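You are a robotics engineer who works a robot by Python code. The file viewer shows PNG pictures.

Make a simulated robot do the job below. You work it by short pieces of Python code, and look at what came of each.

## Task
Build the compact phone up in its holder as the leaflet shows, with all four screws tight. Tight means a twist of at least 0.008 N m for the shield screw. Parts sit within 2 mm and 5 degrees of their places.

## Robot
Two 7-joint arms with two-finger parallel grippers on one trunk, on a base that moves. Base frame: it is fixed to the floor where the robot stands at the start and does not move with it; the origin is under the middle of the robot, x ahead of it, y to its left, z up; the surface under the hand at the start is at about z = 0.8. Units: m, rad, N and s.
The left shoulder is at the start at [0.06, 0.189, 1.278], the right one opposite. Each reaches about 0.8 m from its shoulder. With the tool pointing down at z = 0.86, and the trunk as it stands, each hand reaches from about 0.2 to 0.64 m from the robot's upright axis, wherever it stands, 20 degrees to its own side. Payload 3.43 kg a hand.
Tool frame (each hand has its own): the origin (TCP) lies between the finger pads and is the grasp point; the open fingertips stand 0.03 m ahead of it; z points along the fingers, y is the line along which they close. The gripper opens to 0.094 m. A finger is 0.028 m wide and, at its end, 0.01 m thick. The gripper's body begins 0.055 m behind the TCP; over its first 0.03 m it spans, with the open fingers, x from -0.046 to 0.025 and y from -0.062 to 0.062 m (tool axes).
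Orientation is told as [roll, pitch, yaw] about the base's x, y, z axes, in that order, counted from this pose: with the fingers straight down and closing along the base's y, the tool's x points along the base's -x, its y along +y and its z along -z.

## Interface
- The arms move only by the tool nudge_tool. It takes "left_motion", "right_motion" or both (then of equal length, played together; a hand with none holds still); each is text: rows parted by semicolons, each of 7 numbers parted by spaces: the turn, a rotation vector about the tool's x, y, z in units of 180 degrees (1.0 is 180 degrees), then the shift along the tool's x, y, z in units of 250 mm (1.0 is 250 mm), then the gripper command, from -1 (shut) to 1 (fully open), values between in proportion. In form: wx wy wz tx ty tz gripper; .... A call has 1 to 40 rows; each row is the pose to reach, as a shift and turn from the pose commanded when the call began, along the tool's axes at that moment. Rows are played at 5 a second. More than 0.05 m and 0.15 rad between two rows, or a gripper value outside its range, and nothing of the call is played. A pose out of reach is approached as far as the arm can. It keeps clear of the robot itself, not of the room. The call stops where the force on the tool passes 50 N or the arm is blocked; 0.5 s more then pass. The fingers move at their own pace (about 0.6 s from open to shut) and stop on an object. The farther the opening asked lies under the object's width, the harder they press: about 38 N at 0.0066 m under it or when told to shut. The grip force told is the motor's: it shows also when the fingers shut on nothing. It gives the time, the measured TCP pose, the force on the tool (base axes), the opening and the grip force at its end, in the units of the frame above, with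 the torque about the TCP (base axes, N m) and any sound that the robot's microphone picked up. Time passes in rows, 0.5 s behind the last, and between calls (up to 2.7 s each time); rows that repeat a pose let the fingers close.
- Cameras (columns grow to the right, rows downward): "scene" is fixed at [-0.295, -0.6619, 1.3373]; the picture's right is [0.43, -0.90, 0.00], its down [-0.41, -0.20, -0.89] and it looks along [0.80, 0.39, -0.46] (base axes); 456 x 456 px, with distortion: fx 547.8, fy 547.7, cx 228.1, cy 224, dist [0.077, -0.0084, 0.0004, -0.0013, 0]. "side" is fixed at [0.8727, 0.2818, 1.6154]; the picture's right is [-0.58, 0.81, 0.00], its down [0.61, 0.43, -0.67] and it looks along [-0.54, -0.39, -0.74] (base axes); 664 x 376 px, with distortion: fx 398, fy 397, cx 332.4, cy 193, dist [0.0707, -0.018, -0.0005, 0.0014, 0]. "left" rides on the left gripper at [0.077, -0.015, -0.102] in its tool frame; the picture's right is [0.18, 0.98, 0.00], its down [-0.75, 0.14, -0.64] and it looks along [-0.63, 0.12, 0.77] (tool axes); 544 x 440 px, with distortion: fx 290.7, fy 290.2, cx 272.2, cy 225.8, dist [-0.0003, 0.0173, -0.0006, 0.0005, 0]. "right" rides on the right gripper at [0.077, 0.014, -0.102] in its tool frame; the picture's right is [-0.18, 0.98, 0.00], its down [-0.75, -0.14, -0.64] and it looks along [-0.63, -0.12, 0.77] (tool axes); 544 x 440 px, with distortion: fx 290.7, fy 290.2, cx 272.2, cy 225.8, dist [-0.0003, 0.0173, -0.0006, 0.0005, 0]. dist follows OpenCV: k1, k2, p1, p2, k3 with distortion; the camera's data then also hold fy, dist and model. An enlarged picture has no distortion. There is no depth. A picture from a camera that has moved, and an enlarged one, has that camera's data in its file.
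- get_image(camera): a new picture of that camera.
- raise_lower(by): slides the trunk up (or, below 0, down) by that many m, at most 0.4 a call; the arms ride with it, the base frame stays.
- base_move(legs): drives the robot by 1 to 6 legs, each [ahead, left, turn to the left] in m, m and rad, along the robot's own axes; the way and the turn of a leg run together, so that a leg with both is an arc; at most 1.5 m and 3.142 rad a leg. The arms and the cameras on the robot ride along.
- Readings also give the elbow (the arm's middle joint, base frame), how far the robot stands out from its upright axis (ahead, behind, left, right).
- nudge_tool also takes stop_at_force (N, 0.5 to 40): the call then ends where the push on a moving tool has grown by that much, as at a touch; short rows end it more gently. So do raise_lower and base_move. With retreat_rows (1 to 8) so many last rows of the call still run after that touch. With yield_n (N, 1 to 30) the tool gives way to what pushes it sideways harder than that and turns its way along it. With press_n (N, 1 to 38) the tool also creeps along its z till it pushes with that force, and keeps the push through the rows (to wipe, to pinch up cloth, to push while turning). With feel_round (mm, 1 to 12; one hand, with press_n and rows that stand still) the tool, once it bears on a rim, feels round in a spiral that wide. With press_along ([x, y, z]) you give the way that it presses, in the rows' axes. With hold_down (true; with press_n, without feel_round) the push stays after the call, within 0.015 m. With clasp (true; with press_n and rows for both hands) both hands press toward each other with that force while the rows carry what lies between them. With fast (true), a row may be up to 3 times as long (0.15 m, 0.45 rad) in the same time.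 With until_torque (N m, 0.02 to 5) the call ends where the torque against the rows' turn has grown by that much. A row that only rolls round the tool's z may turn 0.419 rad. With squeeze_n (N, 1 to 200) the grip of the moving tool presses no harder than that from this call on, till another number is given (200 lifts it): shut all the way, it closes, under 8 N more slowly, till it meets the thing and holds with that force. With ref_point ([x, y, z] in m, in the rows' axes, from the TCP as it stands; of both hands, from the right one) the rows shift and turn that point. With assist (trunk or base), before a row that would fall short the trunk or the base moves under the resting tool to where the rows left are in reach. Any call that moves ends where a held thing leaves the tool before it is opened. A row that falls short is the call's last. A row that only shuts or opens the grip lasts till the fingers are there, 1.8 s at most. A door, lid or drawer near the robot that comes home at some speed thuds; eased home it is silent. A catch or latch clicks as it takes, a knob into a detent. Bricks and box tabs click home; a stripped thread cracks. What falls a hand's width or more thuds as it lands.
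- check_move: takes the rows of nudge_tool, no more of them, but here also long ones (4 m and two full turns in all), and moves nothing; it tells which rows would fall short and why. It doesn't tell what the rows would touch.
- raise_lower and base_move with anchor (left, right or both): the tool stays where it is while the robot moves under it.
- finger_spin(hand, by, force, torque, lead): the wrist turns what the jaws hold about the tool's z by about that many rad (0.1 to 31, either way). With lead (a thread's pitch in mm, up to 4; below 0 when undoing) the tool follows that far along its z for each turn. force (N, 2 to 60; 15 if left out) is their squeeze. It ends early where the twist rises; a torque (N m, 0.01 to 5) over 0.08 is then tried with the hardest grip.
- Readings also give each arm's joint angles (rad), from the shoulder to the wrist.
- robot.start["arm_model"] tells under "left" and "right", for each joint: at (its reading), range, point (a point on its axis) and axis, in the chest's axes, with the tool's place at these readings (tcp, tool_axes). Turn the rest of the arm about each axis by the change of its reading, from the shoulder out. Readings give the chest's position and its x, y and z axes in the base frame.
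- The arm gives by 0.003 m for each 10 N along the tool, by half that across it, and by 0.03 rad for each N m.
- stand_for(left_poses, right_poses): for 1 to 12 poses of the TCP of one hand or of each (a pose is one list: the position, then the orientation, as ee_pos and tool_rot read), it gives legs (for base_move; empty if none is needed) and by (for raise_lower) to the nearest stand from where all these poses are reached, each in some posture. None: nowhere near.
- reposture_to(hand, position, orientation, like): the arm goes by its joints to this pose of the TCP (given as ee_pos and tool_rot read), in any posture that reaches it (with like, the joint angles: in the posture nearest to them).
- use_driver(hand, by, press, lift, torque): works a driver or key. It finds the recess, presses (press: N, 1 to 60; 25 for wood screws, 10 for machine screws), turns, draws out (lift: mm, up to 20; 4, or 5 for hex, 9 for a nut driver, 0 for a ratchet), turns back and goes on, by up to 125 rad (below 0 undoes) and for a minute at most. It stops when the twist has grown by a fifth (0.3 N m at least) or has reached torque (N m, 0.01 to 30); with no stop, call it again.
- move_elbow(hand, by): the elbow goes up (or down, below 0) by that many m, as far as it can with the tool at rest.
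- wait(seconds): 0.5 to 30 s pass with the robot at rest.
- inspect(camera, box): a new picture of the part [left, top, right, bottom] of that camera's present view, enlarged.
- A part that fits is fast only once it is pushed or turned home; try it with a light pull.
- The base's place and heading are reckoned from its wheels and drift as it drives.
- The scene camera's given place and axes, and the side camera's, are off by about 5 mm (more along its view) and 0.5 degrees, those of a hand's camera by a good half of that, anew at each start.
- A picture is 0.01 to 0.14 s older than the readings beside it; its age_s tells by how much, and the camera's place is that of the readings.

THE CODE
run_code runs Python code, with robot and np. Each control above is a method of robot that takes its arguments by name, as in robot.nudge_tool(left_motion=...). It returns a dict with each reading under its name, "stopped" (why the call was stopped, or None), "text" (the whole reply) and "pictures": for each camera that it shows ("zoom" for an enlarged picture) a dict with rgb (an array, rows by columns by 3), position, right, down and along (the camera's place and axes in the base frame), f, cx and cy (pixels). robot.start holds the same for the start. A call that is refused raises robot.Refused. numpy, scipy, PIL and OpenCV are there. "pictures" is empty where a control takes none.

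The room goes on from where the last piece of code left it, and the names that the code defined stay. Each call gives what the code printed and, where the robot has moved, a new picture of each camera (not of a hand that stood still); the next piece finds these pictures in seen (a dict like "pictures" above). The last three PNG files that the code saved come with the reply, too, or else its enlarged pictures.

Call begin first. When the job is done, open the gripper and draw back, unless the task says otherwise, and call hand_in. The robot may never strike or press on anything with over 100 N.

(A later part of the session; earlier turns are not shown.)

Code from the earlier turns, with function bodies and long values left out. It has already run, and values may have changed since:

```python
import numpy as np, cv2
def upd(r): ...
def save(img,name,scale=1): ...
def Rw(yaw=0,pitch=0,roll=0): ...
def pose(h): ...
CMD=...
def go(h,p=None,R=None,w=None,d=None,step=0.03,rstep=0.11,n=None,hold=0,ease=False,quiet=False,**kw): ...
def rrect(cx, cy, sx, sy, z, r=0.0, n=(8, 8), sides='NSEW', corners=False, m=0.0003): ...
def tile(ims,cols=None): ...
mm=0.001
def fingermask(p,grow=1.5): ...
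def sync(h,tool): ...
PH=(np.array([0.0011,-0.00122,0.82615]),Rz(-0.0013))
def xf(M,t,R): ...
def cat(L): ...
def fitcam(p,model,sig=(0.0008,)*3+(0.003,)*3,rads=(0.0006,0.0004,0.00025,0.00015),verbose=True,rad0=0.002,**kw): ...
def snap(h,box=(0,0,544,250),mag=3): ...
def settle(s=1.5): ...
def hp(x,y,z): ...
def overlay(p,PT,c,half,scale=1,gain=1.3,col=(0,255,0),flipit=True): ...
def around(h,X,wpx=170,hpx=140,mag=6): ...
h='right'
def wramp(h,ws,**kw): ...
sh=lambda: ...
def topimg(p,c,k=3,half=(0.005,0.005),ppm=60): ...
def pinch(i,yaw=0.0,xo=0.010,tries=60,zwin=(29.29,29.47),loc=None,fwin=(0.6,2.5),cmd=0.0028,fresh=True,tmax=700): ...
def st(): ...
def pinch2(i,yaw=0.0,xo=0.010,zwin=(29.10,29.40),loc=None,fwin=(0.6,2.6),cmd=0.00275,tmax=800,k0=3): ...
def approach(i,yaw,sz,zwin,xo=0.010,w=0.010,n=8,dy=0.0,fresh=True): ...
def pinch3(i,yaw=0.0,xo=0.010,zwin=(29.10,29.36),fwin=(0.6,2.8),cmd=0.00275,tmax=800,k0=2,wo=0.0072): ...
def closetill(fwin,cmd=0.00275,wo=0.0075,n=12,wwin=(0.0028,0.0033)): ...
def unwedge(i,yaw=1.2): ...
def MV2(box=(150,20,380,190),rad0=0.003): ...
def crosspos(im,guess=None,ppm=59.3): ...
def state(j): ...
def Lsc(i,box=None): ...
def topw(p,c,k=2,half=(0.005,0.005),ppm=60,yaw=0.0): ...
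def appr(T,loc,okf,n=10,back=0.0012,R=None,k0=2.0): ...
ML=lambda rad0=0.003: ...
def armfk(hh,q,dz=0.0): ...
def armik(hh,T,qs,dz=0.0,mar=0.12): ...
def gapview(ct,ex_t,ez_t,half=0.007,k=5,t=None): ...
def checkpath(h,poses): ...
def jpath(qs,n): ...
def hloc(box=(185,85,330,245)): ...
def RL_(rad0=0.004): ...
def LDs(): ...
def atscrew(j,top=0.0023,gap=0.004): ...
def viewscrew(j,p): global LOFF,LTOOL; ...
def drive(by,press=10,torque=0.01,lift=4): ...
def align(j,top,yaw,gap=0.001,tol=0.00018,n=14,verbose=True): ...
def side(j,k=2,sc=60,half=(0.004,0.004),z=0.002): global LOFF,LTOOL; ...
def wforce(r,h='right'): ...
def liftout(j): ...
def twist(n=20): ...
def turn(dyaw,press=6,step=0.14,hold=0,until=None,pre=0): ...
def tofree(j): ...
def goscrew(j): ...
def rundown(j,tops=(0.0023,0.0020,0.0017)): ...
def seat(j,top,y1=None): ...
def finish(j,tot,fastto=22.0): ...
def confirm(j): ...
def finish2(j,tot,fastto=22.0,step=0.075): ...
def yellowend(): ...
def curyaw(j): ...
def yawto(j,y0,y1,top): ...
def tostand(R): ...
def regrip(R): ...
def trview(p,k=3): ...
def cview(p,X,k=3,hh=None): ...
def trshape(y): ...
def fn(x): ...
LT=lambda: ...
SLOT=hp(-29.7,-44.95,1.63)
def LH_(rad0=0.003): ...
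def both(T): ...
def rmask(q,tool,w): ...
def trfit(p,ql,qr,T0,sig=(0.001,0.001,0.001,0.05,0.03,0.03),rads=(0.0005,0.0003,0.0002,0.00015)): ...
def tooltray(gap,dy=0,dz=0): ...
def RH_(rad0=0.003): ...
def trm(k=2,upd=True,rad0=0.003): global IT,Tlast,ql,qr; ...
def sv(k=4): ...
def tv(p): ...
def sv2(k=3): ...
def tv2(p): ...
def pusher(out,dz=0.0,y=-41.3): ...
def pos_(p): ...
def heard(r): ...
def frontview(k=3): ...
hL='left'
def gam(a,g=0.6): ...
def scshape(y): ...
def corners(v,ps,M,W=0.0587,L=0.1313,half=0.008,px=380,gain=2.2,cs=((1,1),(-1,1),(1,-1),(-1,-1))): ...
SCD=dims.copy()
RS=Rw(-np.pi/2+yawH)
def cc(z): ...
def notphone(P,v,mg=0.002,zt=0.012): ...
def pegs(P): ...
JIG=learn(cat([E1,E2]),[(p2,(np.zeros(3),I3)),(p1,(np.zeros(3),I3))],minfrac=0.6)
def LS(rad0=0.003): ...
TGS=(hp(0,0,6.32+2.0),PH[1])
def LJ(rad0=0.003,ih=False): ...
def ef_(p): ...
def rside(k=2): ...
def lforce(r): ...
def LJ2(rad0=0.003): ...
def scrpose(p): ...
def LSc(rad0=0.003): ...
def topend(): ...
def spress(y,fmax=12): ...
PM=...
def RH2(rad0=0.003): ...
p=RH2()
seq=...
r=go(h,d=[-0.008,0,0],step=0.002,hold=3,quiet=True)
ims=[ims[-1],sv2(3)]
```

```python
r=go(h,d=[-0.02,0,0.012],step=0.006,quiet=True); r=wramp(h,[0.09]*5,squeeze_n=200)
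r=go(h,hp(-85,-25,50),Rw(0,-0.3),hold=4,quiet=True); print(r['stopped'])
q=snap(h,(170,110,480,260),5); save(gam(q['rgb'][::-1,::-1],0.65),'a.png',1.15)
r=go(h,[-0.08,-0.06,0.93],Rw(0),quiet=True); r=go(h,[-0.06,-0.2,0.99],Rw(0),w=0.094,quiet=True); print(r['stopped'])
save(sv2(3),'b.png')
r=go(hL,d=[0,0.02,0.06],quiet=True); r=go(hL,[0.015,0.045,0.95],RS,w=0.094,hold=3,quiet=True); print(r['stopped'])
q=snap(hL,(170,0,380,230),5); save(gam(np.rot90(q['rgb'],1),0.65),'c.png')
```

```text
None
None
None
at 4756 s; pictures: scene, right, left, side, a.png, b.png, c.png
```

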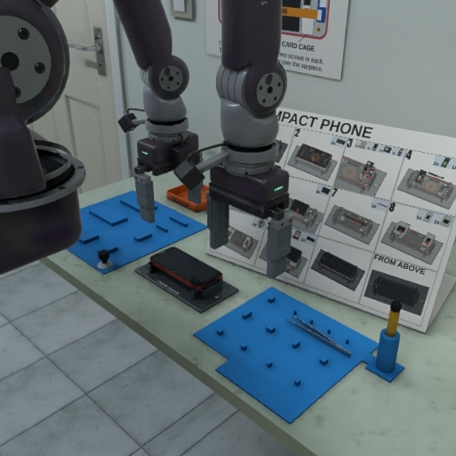

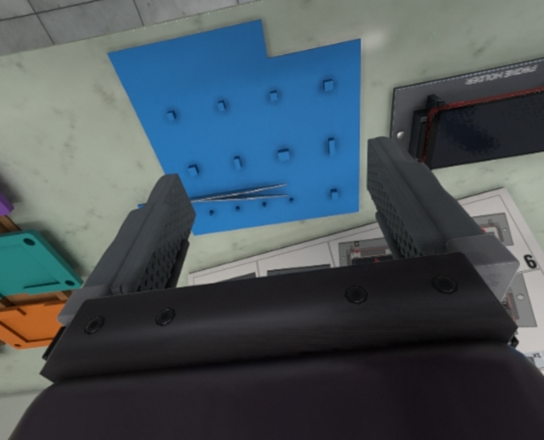

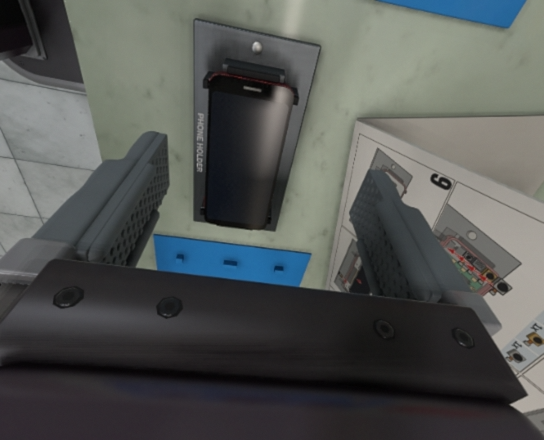

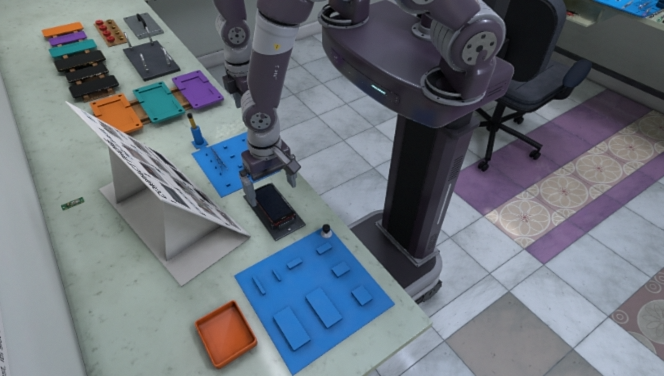

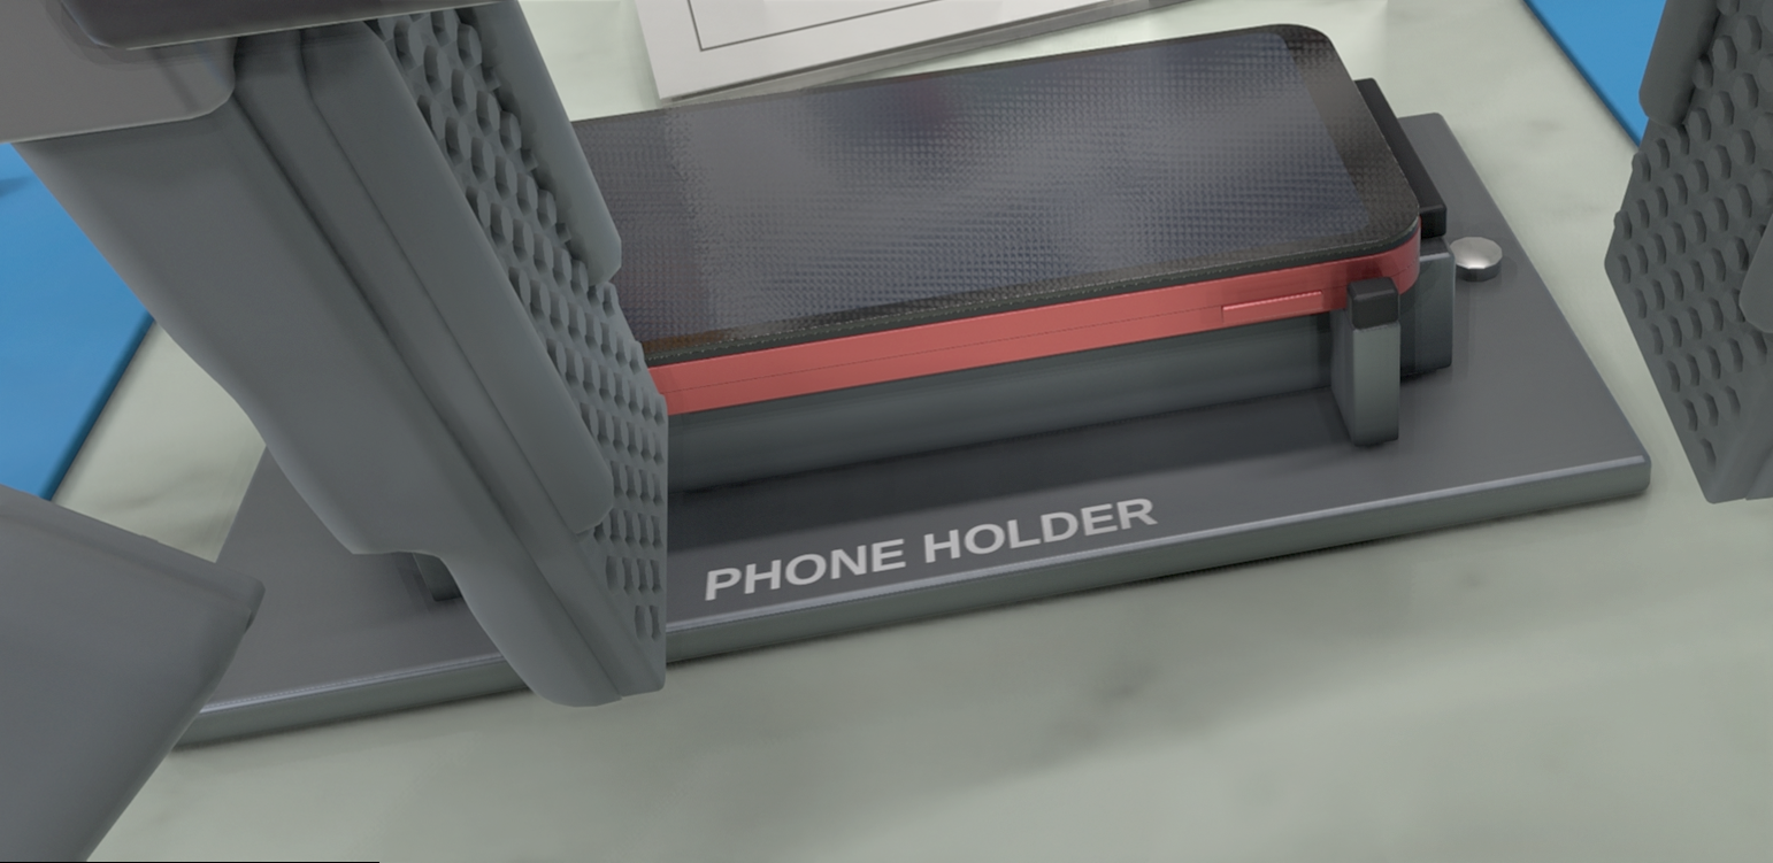

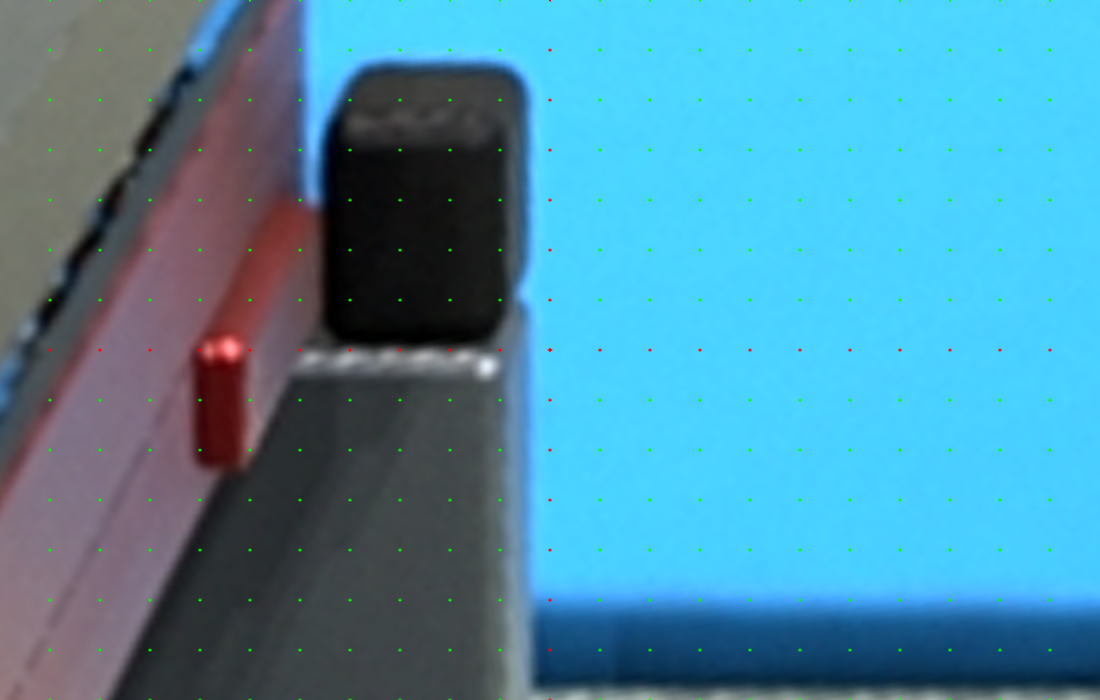

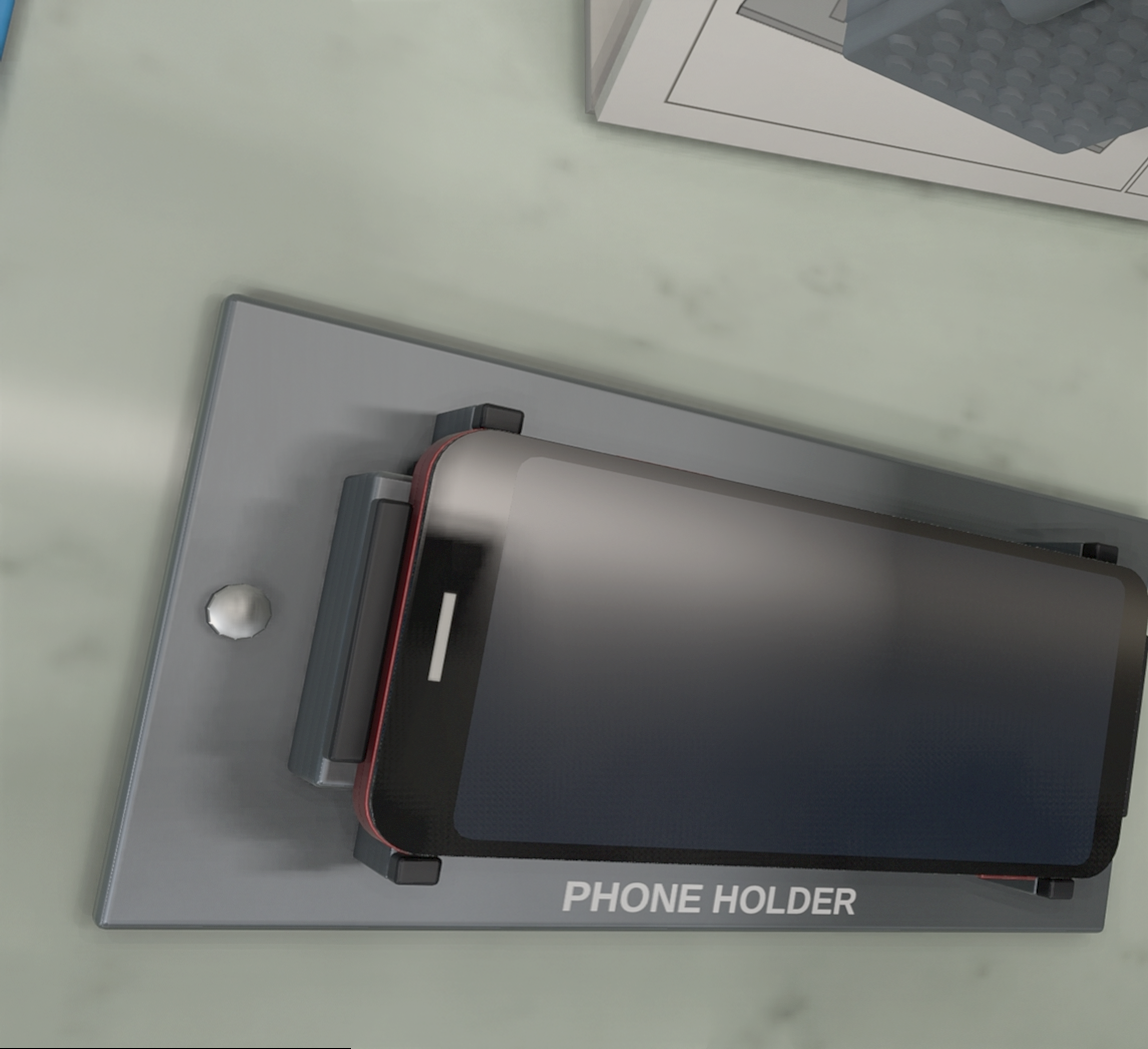

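```python
r=go(hL,[-0.04,0.2,1.0],RS,hold=2,quiet=True); print(r['stopped'],r['left_gripper_width'],r['right_gripper_width'])
r=robot.wait(seconds=5)
a=robot.get_image(camera='side')['pictures']['side']['rgb']; b=robot.start['pictures']['side']['rgb']
save(tile([b,a]),'a.png',1.4)
q=cview({'cam':'right','tool':(CMD[h][0],pose(h)[1])},SLOT,2)
z=robot.inspect(camera='scene',box=[140,235,240,320])['pictures']['zoom']['rgb']
save(tile([gam(q['rgb'][::-1,::-1],0.6),gam(z,0.6)]),'b.png',1.7)
```

```text
None 0.0941 0.0939
at 4762 s; pictures: scene, left, side, a.png, b.png
```

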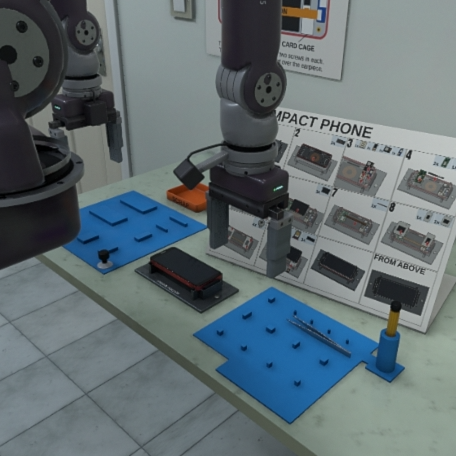

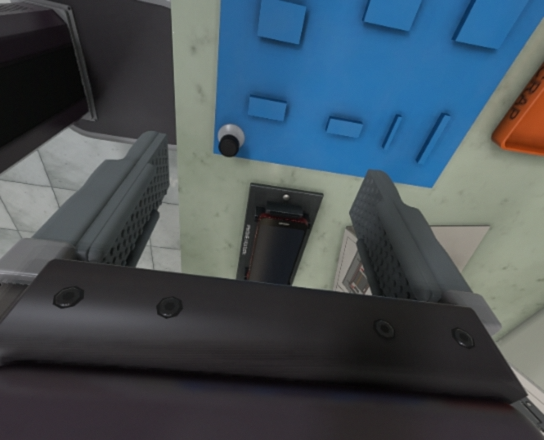

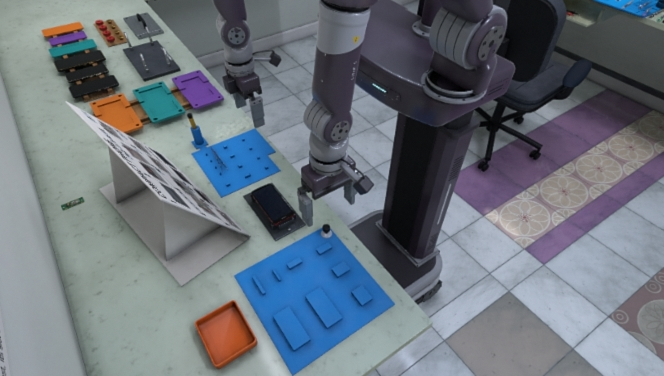

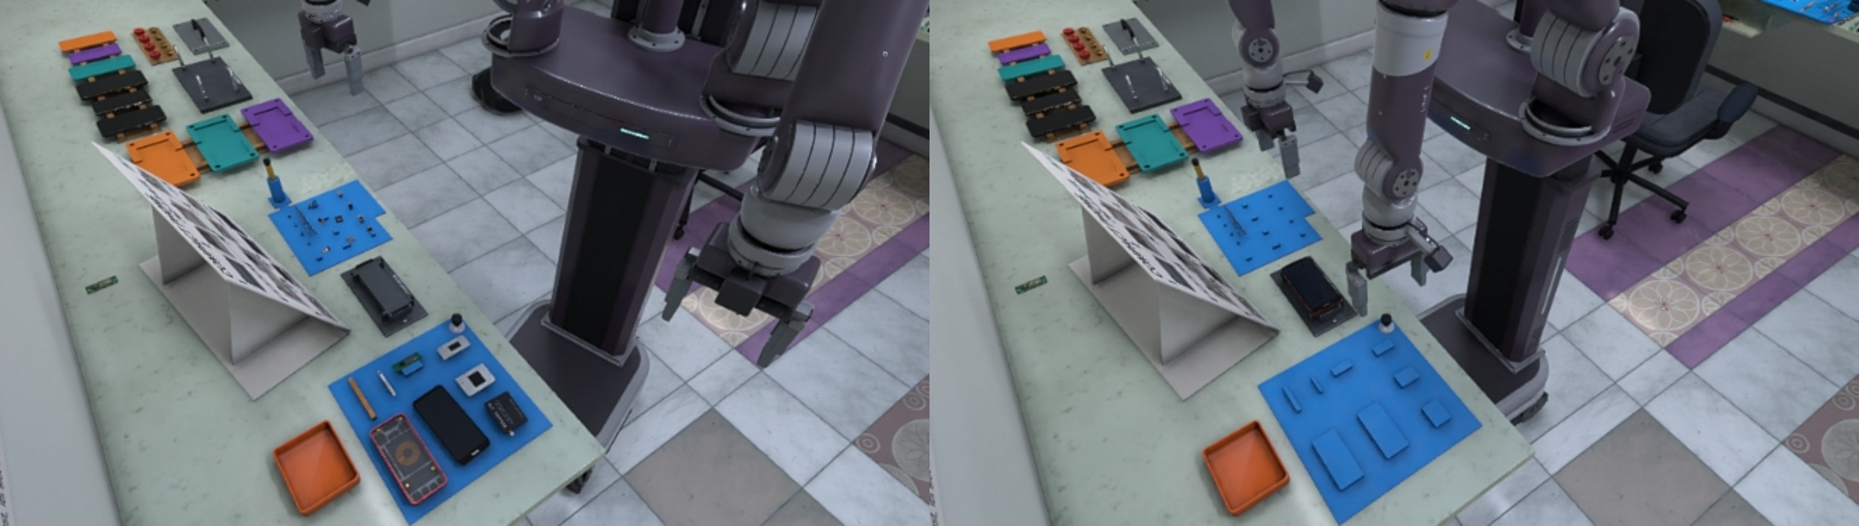

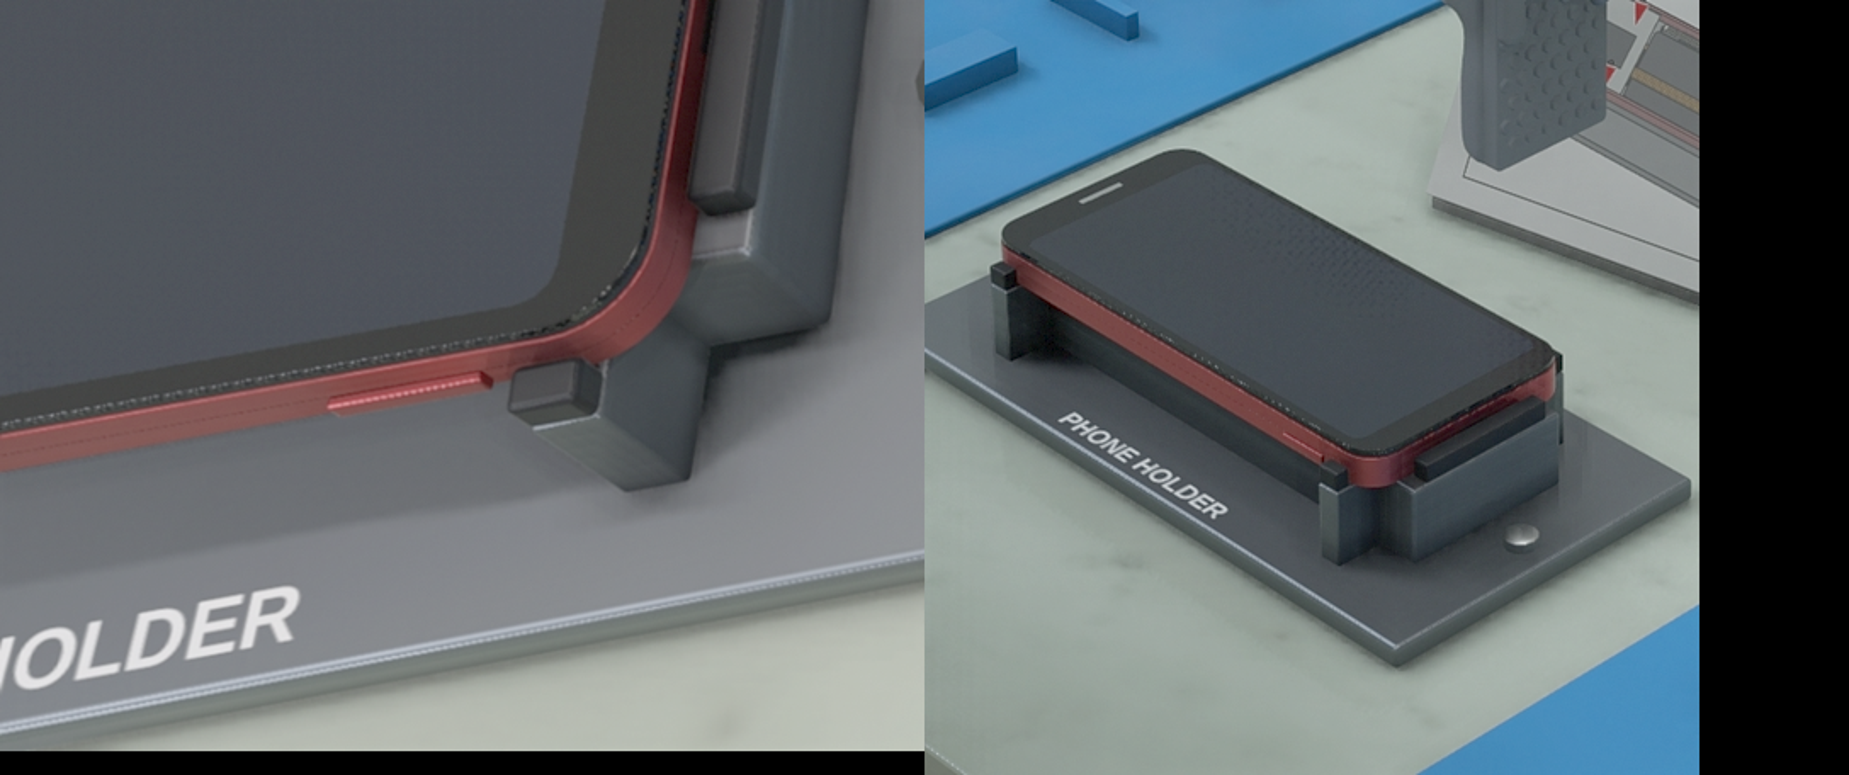

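Request:
hand_in()

```text
Handed in.
```

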